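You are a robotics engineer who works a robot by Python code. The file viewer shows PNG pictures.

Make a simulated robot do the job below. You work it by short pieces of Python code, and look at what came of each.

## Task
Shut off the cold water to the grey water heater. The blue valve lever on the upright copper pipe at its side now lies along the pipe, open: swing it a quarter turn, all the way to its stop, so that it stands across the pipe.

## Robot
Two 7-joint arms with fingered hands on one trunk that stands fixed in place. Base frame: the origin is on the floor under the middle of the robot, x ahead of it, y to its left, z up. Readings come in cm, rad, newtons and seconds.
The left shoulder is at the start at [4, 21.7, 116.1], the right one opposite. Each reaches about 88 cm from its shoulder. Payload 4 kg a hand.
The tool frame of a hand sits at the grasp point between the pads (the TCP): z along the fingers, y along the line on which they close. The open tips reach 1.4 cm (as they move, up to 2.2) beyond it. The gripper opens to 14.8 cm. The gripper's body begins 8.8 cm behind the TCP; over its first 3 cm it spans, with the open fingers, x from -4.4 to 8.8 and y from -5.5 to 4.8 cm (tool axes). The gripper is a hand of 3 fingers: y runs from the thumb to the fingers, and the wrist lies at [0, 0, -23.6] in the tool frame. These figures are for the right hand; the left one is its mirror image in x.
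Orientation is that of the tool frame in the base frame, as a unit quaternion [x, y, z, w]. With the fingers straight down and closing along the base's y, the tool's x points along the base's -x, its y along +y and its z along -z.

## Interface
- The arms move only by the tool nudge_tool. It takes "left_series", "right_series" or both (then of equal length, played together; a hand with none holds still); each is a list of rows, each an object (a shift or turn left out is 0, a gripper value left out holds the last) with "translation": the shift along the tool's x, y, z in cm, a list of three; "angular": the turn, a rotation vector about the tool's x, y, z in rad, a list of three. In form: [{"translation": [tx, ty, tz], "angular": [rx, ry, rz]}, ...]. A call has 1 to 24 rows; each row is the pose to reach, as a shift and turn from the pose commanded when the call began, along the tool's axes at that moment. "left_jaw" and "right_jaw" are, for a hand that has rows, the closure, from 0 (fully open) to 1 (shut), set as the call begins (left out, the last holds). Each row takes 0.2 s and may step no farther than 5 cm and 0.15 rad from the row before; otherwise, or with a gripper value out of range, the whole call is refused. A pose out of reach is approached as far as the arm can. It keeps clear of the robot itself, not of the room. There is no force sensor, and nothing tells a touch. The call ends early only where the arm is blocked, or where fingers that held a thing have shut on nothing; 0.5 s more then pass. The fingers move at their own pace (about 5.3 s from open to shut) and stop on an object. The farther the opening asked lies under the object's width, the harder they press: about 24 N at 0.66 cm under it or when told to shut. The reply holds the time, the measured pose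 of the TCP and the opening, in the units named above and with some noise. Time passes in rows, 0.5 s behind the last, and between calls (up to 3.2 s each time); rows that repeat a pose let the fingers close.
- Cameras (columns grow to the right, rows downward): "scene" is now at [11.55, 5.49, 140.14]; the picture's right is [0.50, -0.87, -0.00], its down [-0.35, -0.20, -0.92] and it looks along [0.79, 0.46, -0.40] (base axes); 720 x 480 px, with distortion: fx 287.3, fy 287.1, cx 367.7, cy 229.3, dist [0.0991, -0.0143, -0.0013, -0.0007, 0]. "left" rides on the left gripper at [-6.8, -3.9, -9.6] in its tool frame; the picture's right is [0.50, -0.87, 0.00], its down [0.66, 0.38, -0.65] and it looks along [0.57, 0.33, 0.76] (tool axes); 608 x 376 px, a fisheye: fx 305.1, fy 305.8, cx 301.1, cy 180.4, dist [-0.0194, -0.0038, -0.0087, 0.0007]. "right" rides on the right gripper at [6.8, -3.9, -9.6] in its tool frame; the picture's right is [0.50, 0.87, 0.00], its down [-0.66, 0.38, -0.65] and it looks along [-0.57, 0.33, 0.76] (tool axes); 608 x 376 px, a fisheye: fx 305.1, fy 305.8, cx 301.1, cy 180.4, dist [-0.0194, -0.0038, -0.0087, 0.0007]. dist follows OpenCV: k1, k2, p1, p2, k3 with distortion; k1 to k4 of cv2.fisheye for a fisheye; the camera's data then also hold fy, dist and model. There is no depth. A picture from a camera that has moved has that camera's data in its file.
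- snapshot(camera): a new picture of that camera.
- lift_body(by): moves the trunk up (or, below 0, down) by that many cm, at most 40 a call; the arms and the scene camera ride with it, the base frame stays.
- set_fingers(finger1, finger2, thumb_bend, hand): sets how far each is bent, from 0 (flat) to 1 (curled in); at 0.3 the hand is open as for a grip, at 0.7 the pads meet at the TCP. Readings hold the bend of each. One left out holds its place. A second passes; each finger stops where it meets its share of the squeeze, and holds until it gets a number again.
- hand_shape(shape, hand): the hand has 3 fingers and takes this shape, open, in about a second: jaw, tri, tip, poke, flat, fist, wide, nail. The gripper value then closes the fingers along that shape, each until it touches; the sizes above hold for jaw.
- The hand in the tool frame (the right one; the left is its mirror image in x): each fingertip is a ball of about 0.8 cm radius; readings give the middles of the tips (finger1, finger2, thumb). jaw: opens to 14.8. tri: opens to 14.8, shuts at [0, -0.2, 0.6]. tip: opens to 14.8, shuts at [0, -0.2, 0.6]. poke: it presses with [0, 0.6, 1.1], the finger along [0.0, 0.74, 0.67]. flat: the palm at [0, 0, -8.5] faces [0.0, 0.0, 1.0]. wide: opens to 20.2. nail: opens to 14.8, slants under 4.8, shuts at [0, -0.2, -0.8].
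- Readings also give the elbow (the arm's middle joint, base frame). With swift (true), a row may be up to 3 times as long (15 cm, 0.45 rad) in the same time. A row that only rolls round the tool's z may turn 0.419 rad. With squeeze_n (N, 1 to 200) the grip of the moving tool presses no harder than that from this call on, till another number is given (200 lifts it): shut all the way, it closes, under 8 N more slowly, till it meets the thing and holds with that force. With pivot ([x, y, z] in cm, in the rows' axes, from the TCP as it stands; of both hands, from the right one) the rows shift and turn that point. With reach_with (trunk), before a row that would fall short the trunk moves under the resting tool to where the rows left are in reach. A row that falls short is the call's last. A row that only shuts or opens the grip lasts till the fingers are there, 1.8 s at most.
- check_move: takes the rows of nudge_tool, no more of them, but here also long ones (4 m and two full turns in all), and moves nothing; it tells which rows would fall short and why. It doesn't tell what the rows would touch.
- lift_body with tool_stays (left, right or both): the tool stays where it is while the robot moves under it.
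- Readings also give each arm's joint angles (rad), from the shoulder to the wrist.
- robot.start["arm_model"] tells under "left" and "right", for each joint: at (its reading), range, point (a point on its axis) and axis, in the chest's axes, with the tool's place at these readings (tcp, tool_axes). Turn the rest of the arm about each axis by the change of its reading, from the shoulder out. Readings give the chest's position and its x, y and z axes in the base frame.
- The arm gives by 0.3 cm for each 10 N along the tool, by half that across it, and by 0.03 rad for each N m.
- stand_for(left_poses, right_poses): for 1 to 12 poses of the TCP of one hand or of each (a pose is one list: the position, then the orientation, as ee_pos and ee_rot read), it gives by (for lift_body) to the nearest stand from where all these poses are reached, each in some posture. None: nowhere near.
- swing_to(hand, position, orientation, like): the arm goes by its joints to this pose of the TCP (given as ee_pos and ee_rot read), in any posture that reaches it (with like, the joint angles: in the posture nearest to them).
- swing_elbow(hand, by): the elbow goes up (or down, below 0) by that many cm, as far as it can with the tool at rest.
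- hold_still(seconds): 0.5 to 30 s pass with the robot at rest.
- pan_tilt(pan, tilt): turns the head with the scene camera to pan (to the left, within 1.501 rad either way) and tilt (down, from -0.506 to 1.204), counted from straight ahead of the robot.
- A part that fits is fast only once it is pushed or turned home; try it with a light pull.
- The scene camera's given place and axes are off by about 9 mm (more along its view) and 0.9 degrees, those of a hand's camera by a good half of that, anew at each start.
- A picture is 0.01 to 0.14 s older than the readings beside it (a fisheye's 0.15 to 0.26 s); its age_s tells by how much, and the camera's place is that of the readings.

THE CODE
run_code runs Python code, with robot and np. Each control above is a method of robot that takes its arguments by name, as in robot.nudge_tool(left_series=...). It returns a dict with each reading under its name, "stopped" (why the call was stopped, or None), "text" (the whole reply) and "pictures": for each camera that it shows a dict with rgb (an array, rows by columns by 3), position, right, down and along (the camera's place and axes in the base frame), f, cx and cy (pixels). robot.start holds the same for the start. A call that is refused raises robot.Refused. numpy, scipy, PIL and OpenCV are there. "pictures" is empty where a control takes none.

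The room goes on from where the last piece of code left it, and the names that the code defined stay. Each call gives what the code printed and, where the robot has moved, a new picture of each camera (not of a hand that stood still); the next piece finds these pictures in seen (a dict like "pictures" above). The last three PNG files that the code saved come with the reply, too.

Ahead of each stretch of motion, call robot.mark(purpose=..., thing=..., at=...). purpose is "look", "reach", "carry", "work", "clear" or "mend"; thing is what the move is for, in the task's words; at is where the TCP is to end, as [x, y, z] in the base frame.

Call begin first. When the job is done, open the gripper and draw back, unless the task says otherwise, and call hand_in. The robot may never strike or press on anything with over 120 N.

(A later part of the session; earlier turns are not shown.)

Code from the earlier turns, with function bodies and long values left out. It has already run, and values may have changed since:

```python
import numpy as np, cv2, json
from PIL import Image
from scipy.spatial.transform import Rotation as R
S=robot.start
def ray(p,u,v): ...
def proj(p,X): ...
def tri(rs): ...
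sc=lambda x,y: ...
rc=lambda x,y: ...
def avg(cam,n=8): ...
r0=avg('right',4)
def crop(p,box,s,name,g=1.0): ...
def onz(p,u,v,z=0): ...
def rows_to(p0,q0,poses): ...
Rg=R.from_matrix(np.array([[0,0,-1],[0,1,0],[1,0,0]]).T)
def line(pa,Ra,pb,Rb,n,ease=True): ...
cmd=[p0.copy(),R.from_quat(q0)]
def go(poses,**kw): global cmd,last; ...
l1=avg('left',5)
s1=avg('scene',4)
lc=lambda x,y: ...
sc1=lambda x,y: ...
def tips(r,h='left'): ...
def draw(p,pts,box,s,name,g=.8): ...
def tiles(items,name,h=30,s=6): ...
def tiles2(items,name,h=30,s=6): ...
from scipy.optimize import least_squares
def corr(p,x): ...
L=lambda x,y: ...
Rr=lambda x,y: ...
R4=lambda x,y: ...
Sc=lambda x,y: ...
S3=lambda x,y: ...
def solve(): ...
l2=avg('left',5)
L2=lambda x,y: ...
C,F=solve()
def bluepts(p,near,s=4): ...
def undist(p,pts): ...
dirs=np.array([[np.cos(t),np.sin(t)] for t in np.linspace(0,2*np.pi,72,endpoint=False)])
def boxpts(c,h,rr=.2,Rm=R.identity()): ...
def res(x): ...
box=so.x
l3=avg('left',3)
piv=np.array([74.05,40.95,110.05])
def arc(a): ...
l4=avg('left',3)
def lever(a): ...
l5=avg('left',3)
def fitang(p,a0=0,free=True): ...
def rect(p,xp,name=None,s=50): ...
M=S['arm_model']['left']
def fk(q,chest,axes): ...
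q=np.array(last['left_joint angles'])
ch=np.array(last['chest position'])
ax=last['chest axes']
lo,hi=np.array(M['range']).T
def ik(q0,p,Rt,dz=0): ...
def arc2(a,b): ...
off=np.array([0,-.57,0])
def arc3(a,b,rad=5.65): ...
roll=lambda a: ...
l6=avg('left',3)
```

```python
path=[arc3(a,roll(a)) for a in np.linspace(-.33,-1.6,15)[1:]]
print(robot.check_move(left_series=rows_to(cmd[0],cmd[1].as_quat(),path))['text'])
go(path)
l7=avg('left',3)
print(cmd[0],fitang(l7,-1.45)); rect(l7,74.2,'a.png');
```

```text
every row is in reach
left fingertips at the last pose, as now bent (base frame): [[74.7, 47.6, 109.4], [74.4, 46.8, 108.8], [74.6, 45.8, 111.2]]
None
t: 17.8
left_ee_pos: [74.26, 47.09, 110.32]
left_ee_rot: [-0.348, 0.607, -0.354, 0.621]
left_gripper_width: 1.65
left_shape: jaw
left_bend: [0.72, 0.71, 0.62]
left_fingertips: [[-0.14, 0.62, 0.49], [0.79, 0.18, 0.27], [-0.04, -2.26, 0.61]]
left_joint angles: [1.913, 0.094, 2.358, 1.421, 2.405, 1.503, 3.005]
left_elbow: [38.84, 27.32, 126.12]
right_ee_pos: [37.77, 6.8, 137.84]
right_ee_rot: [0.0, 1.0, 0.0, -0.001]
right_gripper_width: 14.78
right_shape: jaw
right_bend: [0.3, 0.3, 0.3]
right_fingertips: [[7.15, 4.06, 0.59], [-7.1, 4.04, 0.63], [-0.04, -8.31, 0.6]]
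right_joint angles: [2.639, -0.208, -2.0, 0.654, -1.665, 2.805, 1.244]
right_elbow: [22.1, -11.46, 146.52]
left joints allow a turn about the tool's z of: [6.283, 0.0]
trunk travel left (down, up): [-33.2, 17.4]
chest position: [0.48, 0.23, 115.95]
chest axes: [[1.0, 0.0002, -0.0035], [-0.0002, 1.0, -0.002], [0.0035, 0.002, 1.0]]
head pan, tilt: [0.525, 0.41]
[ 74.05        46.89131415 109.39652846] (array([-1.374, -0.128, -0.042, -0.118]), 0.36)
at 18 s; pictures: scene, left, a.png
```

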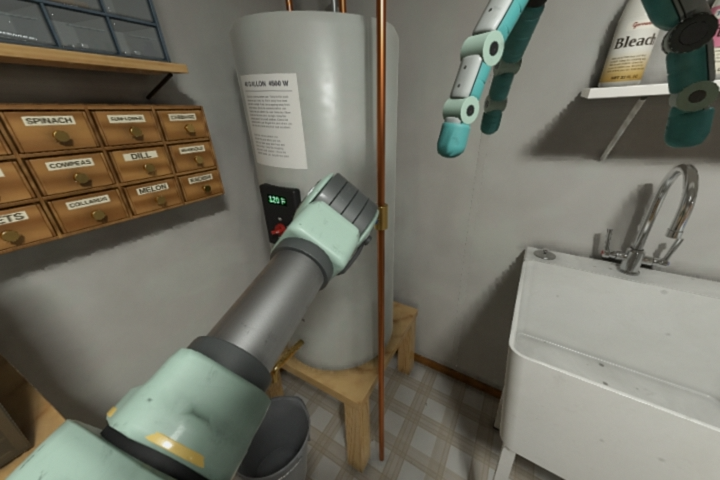

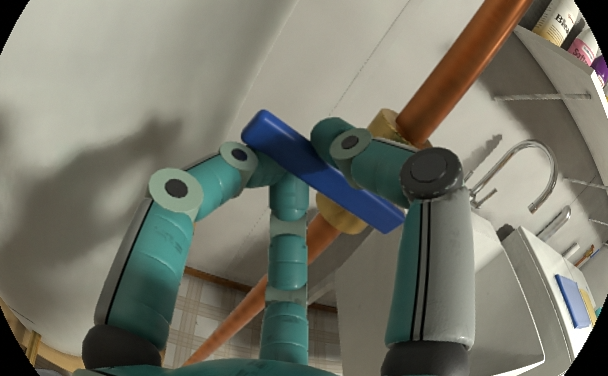

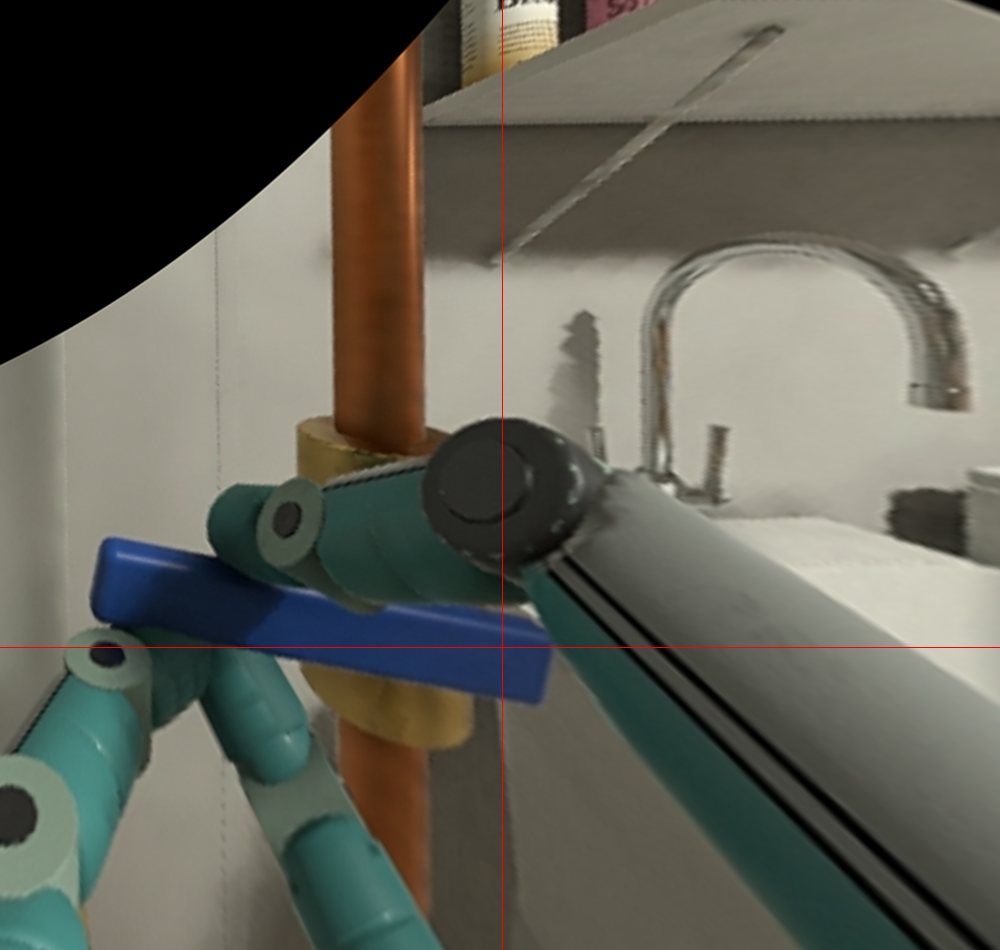

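```python
b=roll(-1.6)
path=[(cmd[0]+[0,.15*k,-1.25*k],cmd[1]) for k in (.35,.7,1)]
go(path)
l8=avg('left',3)
print(cmd[0],fitang(l8,-1.55)); rect(l8,74.2,'a.png');
```

```text
None
t: 18.8
left_ee_pos: [74.13, 47.33, 109.11]
left_ee_rot: [-0.349, 0.604, -0.354, 0.622]
left_gripper_width: 1.65
left_shape: jaw
left_bend: [0.73, 0.7, 0.62]
left_fingertips: [[0.34, 0.62, 0.28], [1.14, -0.04, 0.28], [0.06, -2.33, 0.61]]
left_joint angles: [1.89, 0.103, 2.367, 1.407, 2.416, 1.515, 2.993]
left_elbow: [39.12, 27.34, 125.62]
right_ee_pos: [37.73, 6.75, 137.87]
right_ee_rot: [-0.001, 1.0, 0.0, 0.0]
right_gripper_width: 14.78
right_shape: jaw
right_bend: [0.3, 0.3, 0.3]
right_fingertips: [[7.15, 4.06, 0.59], [-7.1, 4.04, 0.63], [-0.04, -8.31, 0.6]]
right_joint angles: [2.639, -0.206, -2.0, 0.654, -1.665, 2.805, 1.244]
right_elbow: [22.1, -11.46, 146.52]
left joints allow a turn about the tool's z of: [6.283, 0.0]
trunk travel left (down, up): [-33.2, 17.4]
chest position: [0.44, 0.22, 115.95]
chest axes: [[1.0, 0.0001, -0.0031], [-0.0001, 1.0, -0.0019], [0.0031, 0.0019, 1.0]]
head pan, tilt: [0.525, 0.41]
[ 74.05        47.04131415 108.14652846] (array([-1.485,  0.371, -0.168, -0.952]), 2.26)
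at 19 s; pictures: scene, left, a.png
```

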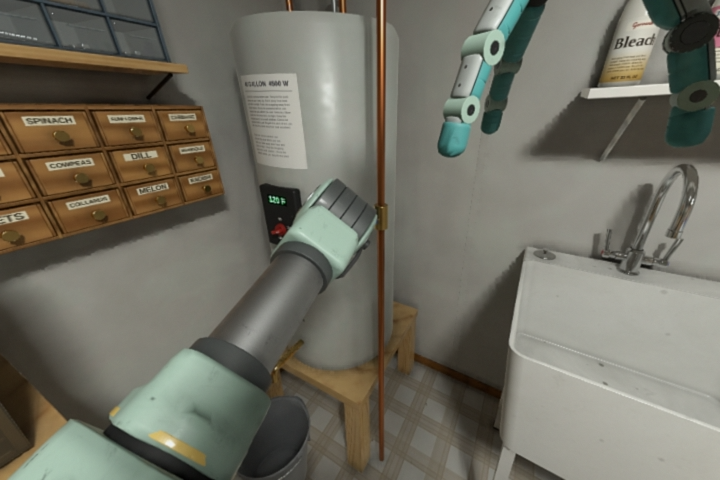

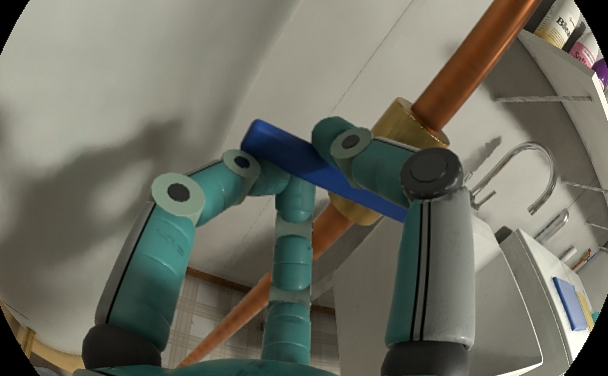

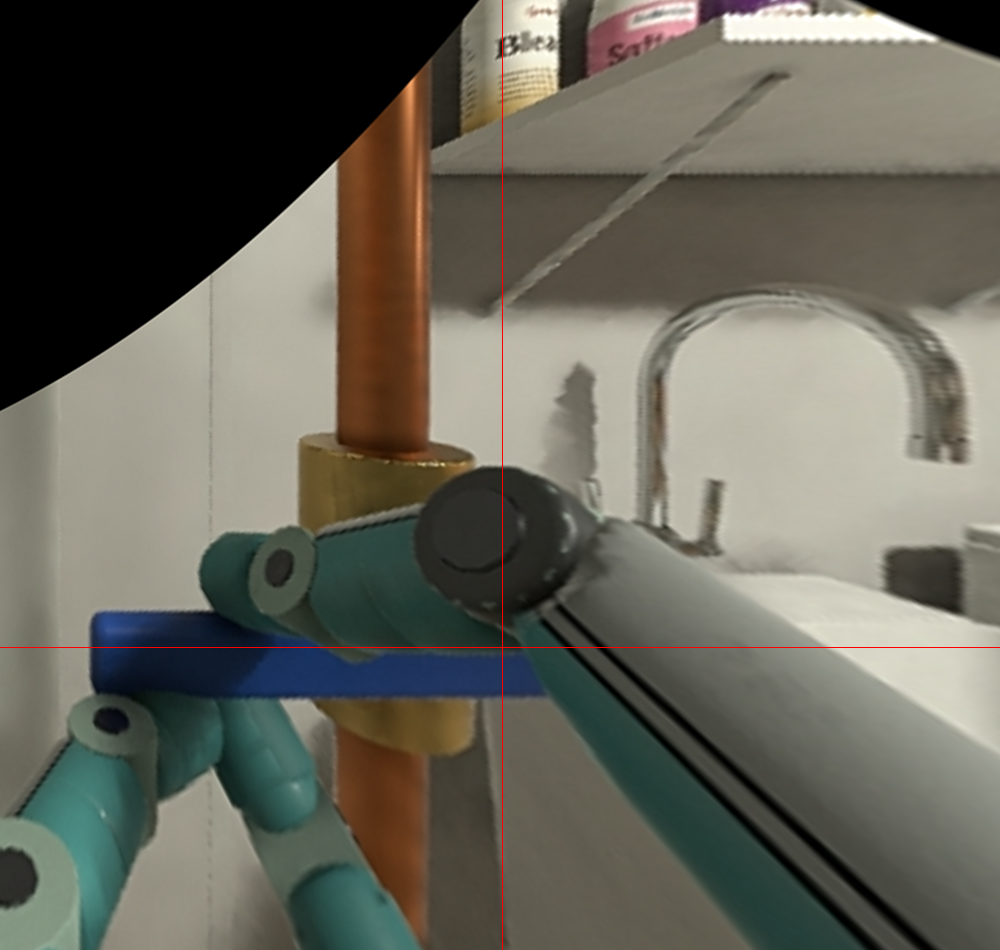

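```python
def edges(p):
    im=rect(p,74.2).astype(np.float32)
    im=cv2.GaussianBlur(im,(0,0),2)
    bl=(im[...,2]-im[...,1]>12)&(im[...,2]>im[...,0]*1.2)
    xs=[x for x in range(115,525) if bl[560:780,x].sum()>12]
    ys=[560+np.nonzero(bl[560:780,x])[0].max() for x in xs]
    k=np.polyfit(xs,ys,1)
    cu=(im[...,0]>im[...,1]*1.35)
    zs=[z for z in list(range(220,400))+list(range(770,800)) if cu[z,250:600].sum()>40]
    xr=[250+np.nonzero(cu[z,250:600])[0].max() for z in zs]
    kp=np.polyfit(zs,xr,1)
    return dict(lever_slope=round(k[0],4),pipe_slope=round(kp[0],4),angle=round(90-np.degrees(k[0]+kp[0]),2))
print(edges(l8))
go([(cmd[0]+[0,0,-.32*k],cmd[1]) for k in (.55,1)])
l9=avg('left',3)
print(cmd[0],edges(l9)); rect(l9,74.2,'a.png');
```

```text
{'lever_slope': np.float64(0.0207), 'pipe_slope': np.float64(0.0006), 'angle': np.float64(88.78)}
None
t: 19.6
left_ee_pos: [74.14, 47.34, 109.08]
left_ee_rot: [-0.349, 0.605, -0.359, 0.62]
left_gripper_width: 1.65
left_shape: jaw
left_bend: [0.73, 0.7, 0.62]
left_fingertips: [[0.34, 0.62, 0.28], [1.14, -0.04, 0.28], [0.06, -2.33, 0.61]]
left_joint angles: [1.887, 0.108, 2.368, 1.398, 2.41, 1.513, 3.0]
left_elbow: [39.07, 27.68, 125.18]
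right_ee_pos: [37.63, 6.47, 137.83]
right_ee_rot: [-0.001, 1.0, 0.0, 0.0]
right_gripper_width: 14.78
right_shape: jaw
right_bend: [0.3, 0.3, 0.3]
right_fingertips: [[7.15, 4.06, 0.59], [-7.1, 4.04, 0.63], [-0.04, -8.31, 0.6]]
right_joint angles: [2.639, -0.208, -2.0, 0.653, -1.665, 2.805, 1.243]
right_elbow: [21.91, -11.33, 146.53]
left joints allow a turn about the tool's z of: [6.283, -0.175]
trunk travel left (down, up): [-33.2, 17.4]
chest position: [0.21, 0.24, 115.93]
chest axes: [[1.0, 0.0001, -0.0023], [-0.0001, 1.0, -0.0015], [0.0023, 0.0015, 1.0]]
head pan, tilt: [0.525, 0.41]
[ 74.05        47.04131415 107.82652846] {'lever_slope': np.float64(0.0192), 'pipe_slope': np.float64(0.0007), 'angle': np.float64(88.86)}
at 20 s; pictures: scene, a.png
```

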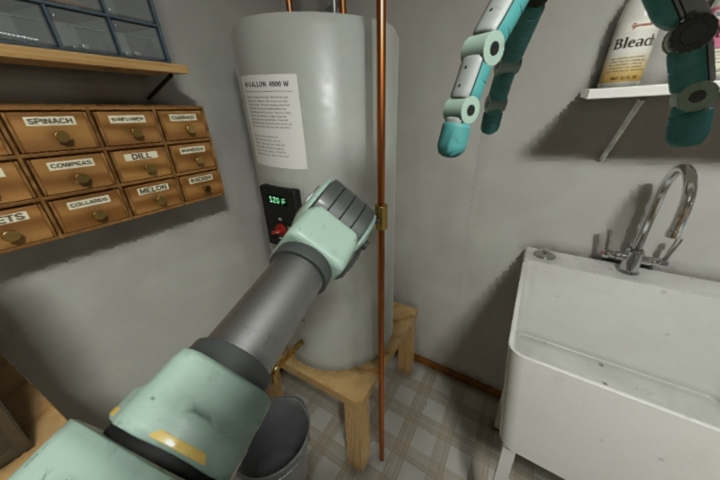

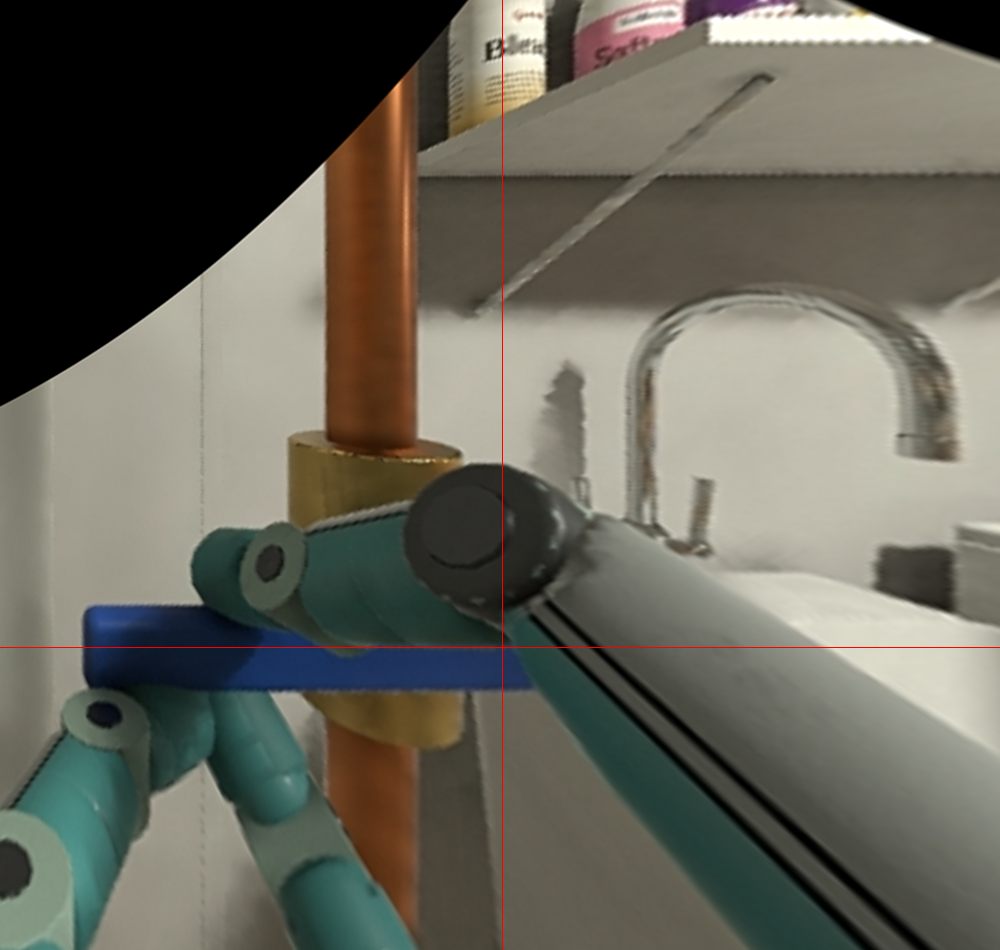

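```python
sc_=corr(s1,C[2]); rc_=corr(r0,C[1])
rs=[(ray(sc_,236,80),-1),(ray(sc_,396.5,120),1),(ray(rc_,260+196/4,50+700/4),1),(ray(rc_,260+690/4,50+680/4),-1),(ray(corr(l8,C[0]),258,62),1)]
def res(x):
    out=[]
    for (o,d),s in rs:
        d=d[:2]/np.linalg.norm(d[:2]); n=np.array([-d[1],d[0]])
        out.append(s*n@(x[:2]-o[:2])-x[2])
    return out
so=least_squares(res,[96,72,26]);print(so.x,so.fun)
for pt in [(75.5,52.8),(71,56)]: print(np.linalg.norm(so.x[:2]-pt)-so.x[2])
rel=np.array([74.05,47.1,108.3]); back=np.array([61,46,110.]); Rb=R.from_rotvec([-.6,0,0])*Rg
print(robot.check_move(left_series=rows_to(cmd[0],cmd[1].as_quat(),[(rel,cmd[1])]+line(rel,cmd[1],back,Rb,7)))['text'])
```

```text
[98.45203374 74.71682437 25.59353317] [ 0.29107067  0.24900092 -0.27492954 -0.30772285  0.04258079]
6.141983886860444
7.631964126379888
every row is in reach
left fingertips at the last pose, as now bent (base frame): [[61.4, 46.4, 109.5], [61.4, 45.4, 109.1], [61.7, 44.1, 111.3]]
at 20 s; pictures: scene
```

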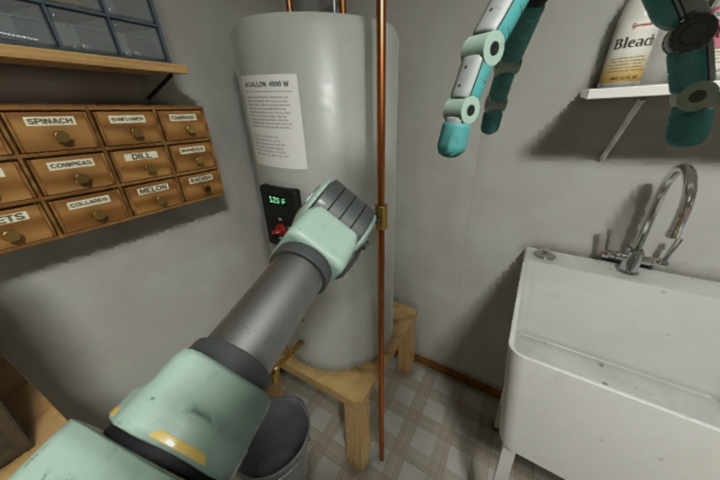

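```python
robot.mark(purpose='clear',thing='blue valve lever',at=back.tolist())
go(line(cmd[0],cmd[1],rel,cmd[1],9,ease=False),left_jaw=0.42);
print(tips(last))
```

```text
None
t: 22.7
left_ee_pos: [74.0, 47.12, 108.26]
left_ee_rot: [-0.349, 0.616, -0.347, 0.615]
left_gripper_width: 8.55
left_shape: jaw
left_bend: [0.47, 0.47, 0.46]
left_fingertips: [[-4.47, 2.47, 0.58], [4.45, 2.47, 0.67], [-0.04, -5.1, 0.53]]
left_joint angles: [1.887, 0.099, 2.365, 1.415, 2.402, 1.506, 2.99]
left_elbow: [39.12, 27.43, 125.43]
right_ee_pos: [37.86, 6.55, 137.78]
right_ee_rot: [0.0, 1.0, 0.0, -0.001]
right_gripper_width: 14.78
right_shape: jaw
right_bend: [0.3, 0.3, 0.3]
right_fingertips: [[7.15, 4.06, 0.59], [-7.1, 4.04, 0.63], [-0.04, -8.31, 0.6]]
right_joint angles: [2.641, -0.206, -2.0, 0.656, -1.665, 2.805, 1.244]
right_elbow: [22.24, -11.59, 146.36]
left joints allow a turn about the tool's z of: [6.283, 0.0]
trunk travel left (down, up): [-33.2, 17.4]
chest position: [0.5, 0.2, 116.11]
chest axes: [[1.0, 0.0, -0.0045], [0.0, 1.0, -0.0017], [0.0045, 0.0017, 1.0]]
head pan, tilt: [0.525, 0.41]
[[ 74.57147624  52.22459171 108.44643598]
 [ 74.66291207  44.58145779 103.84767057]
 [ 74.54609846  44.52602226 112.6492546 ]]
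at 23 s; pictures: scene, left
```

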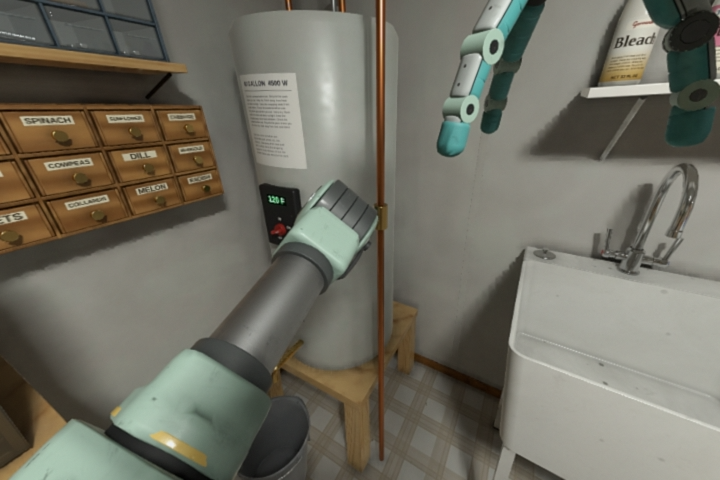

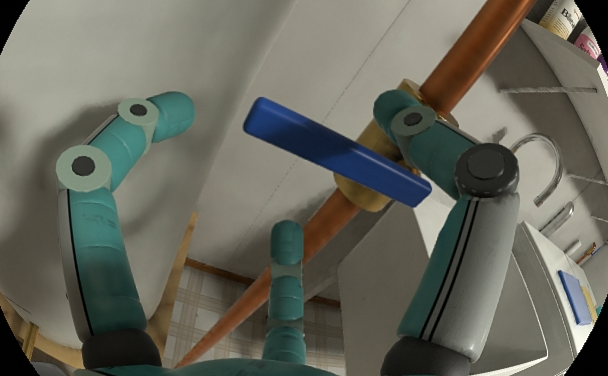

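```python
l10=avg('left',4)
fa=fitang(l10,-1.57);print(fa,edges(l10)); rect(l10,74.2,'a.png')
if fa[0][0]<-1.545:
    m=rel+[-3.5,0,.2]
    back=np.array([59,45.5,110.])
    path=[(rel+[-1.3,0,.1],cmd[1]),(m,cmd[1])]+line(m,cmd[1],back,Rb,6,ease=False)
    ck=robot.check_move(left_series=rows_to(cmd[0],cmd[1].as_quat(),path))['text'];print(ck)
    if ck.startswith('every'):
        robot.mark(purpose='clear',thing='blue valve lever',at=back.tolist())
        go(path,left_jaw=0.0)
        l11=avg('left',3); print(fitang(l11,-1.57)); rect(l11,74.2,'b.png')
```

```text
(array([-1.57 , -0.144,  0.08 ,  0.009]), 0.38) {'lever_slope': np.float64(0.001), 'pipe_slope': np.float64(0.0002), 'angle': np.float64(89.93)}
every row is in reach
left fingertips at the last pose, as now bent (base frame): [[59.7, 50.1, 112.3], [59.7, 45.1, 105.0], [59.6, 41.3, 112.9]]
None
t: 24.8
left_ee_pos: [59.07, 45.56, 110.09]
left_ee_rot: [-0.211, 0.674, -0.208, 0.677]
left_gripper_width: 14.78
left_shape: jaw
left_bend: [0.3, 0.3, 0.3]
left_fingertips: [[-7.04, 4.04, 0.67], [7.07, 4.06, 0.56], [-0.01, -8.18, 0.61]]
left_joint angles: [1.848, -0.066, 2.075, 2.044, 2.065, 2.337, 2.3]
left_elbow: [39.6, 21.92, 124.73]
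right_ee_pos: [37.85, 6.55, 137.77]
right_ee_rot: [-0.001, 1.0, 0.0, -0.001]
right_gripper_width: 14.78
right_shape: jaw
right_bend: [0.3, 0.3, 0.3]
right_fingertips: [[7.15, 4.06, 0.59], [-7.1, 4.04, 0.63], [-0.04, -8.31, 0.6]]
right_joint angles: [2.644, -0.213, -2.016, 0.642, -1.669, 2.82, 1.22]
right_elbow: [21.59, -11.28, 146.17]
left joints allow a turn about the tool's z of: [6.283, -1.047]
trunk travel left (down, up): [-33.2, 17.4]
chest position: [0.44, 0.23, 116.05]
chest axes: [[1.0, 0.0, -0.0041], [0.0, 1.0, -0.0015], [0.0041, 0.0015, 1.0]]
head pan, tilt: [0.525, 0.41]
(array([-1.568, -0.461, -0.043, -0.033]), 0.35)
at 25 s; pictures: scene, left, a.png, b.png
```

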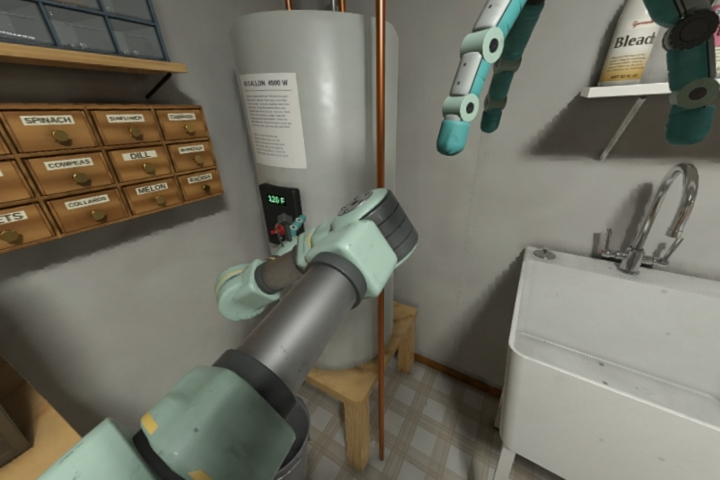

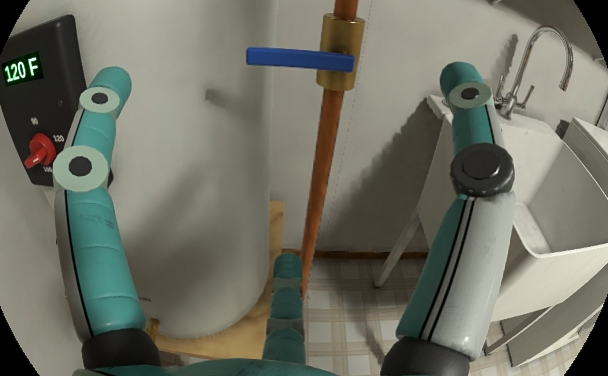

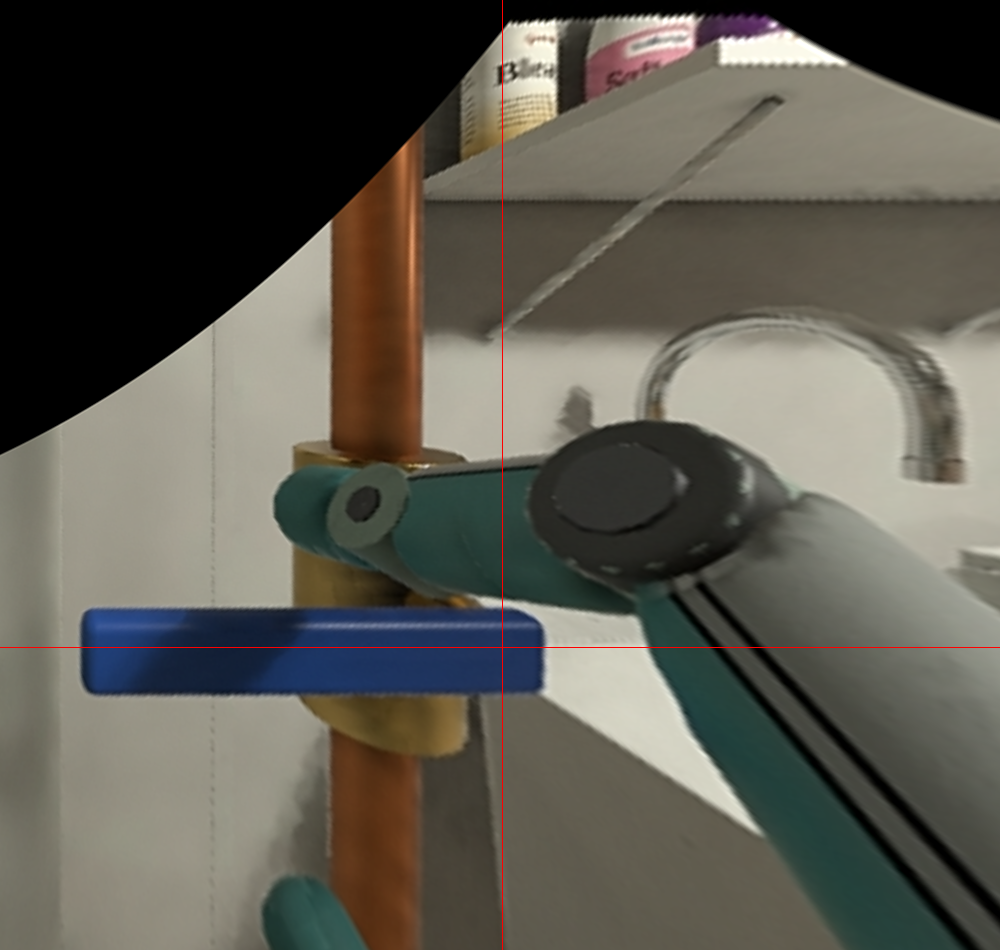

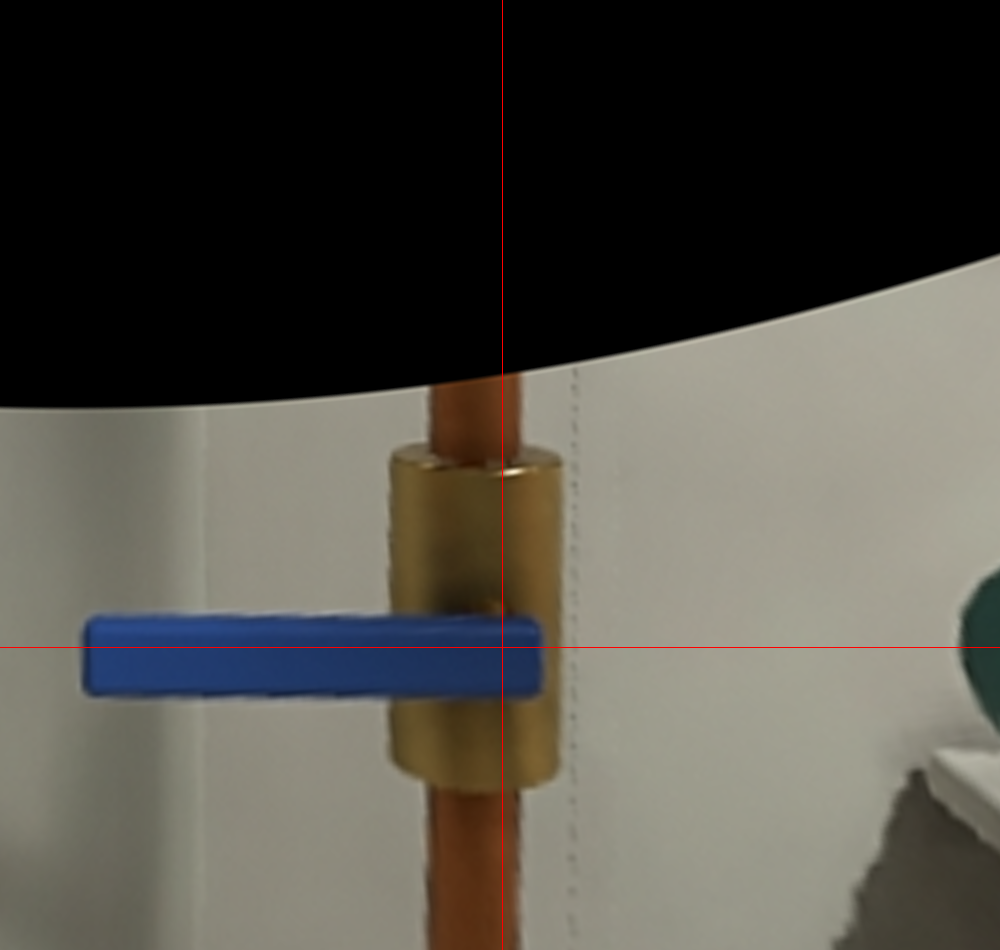

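Request:
hand_in()

```text
Handed in.
```

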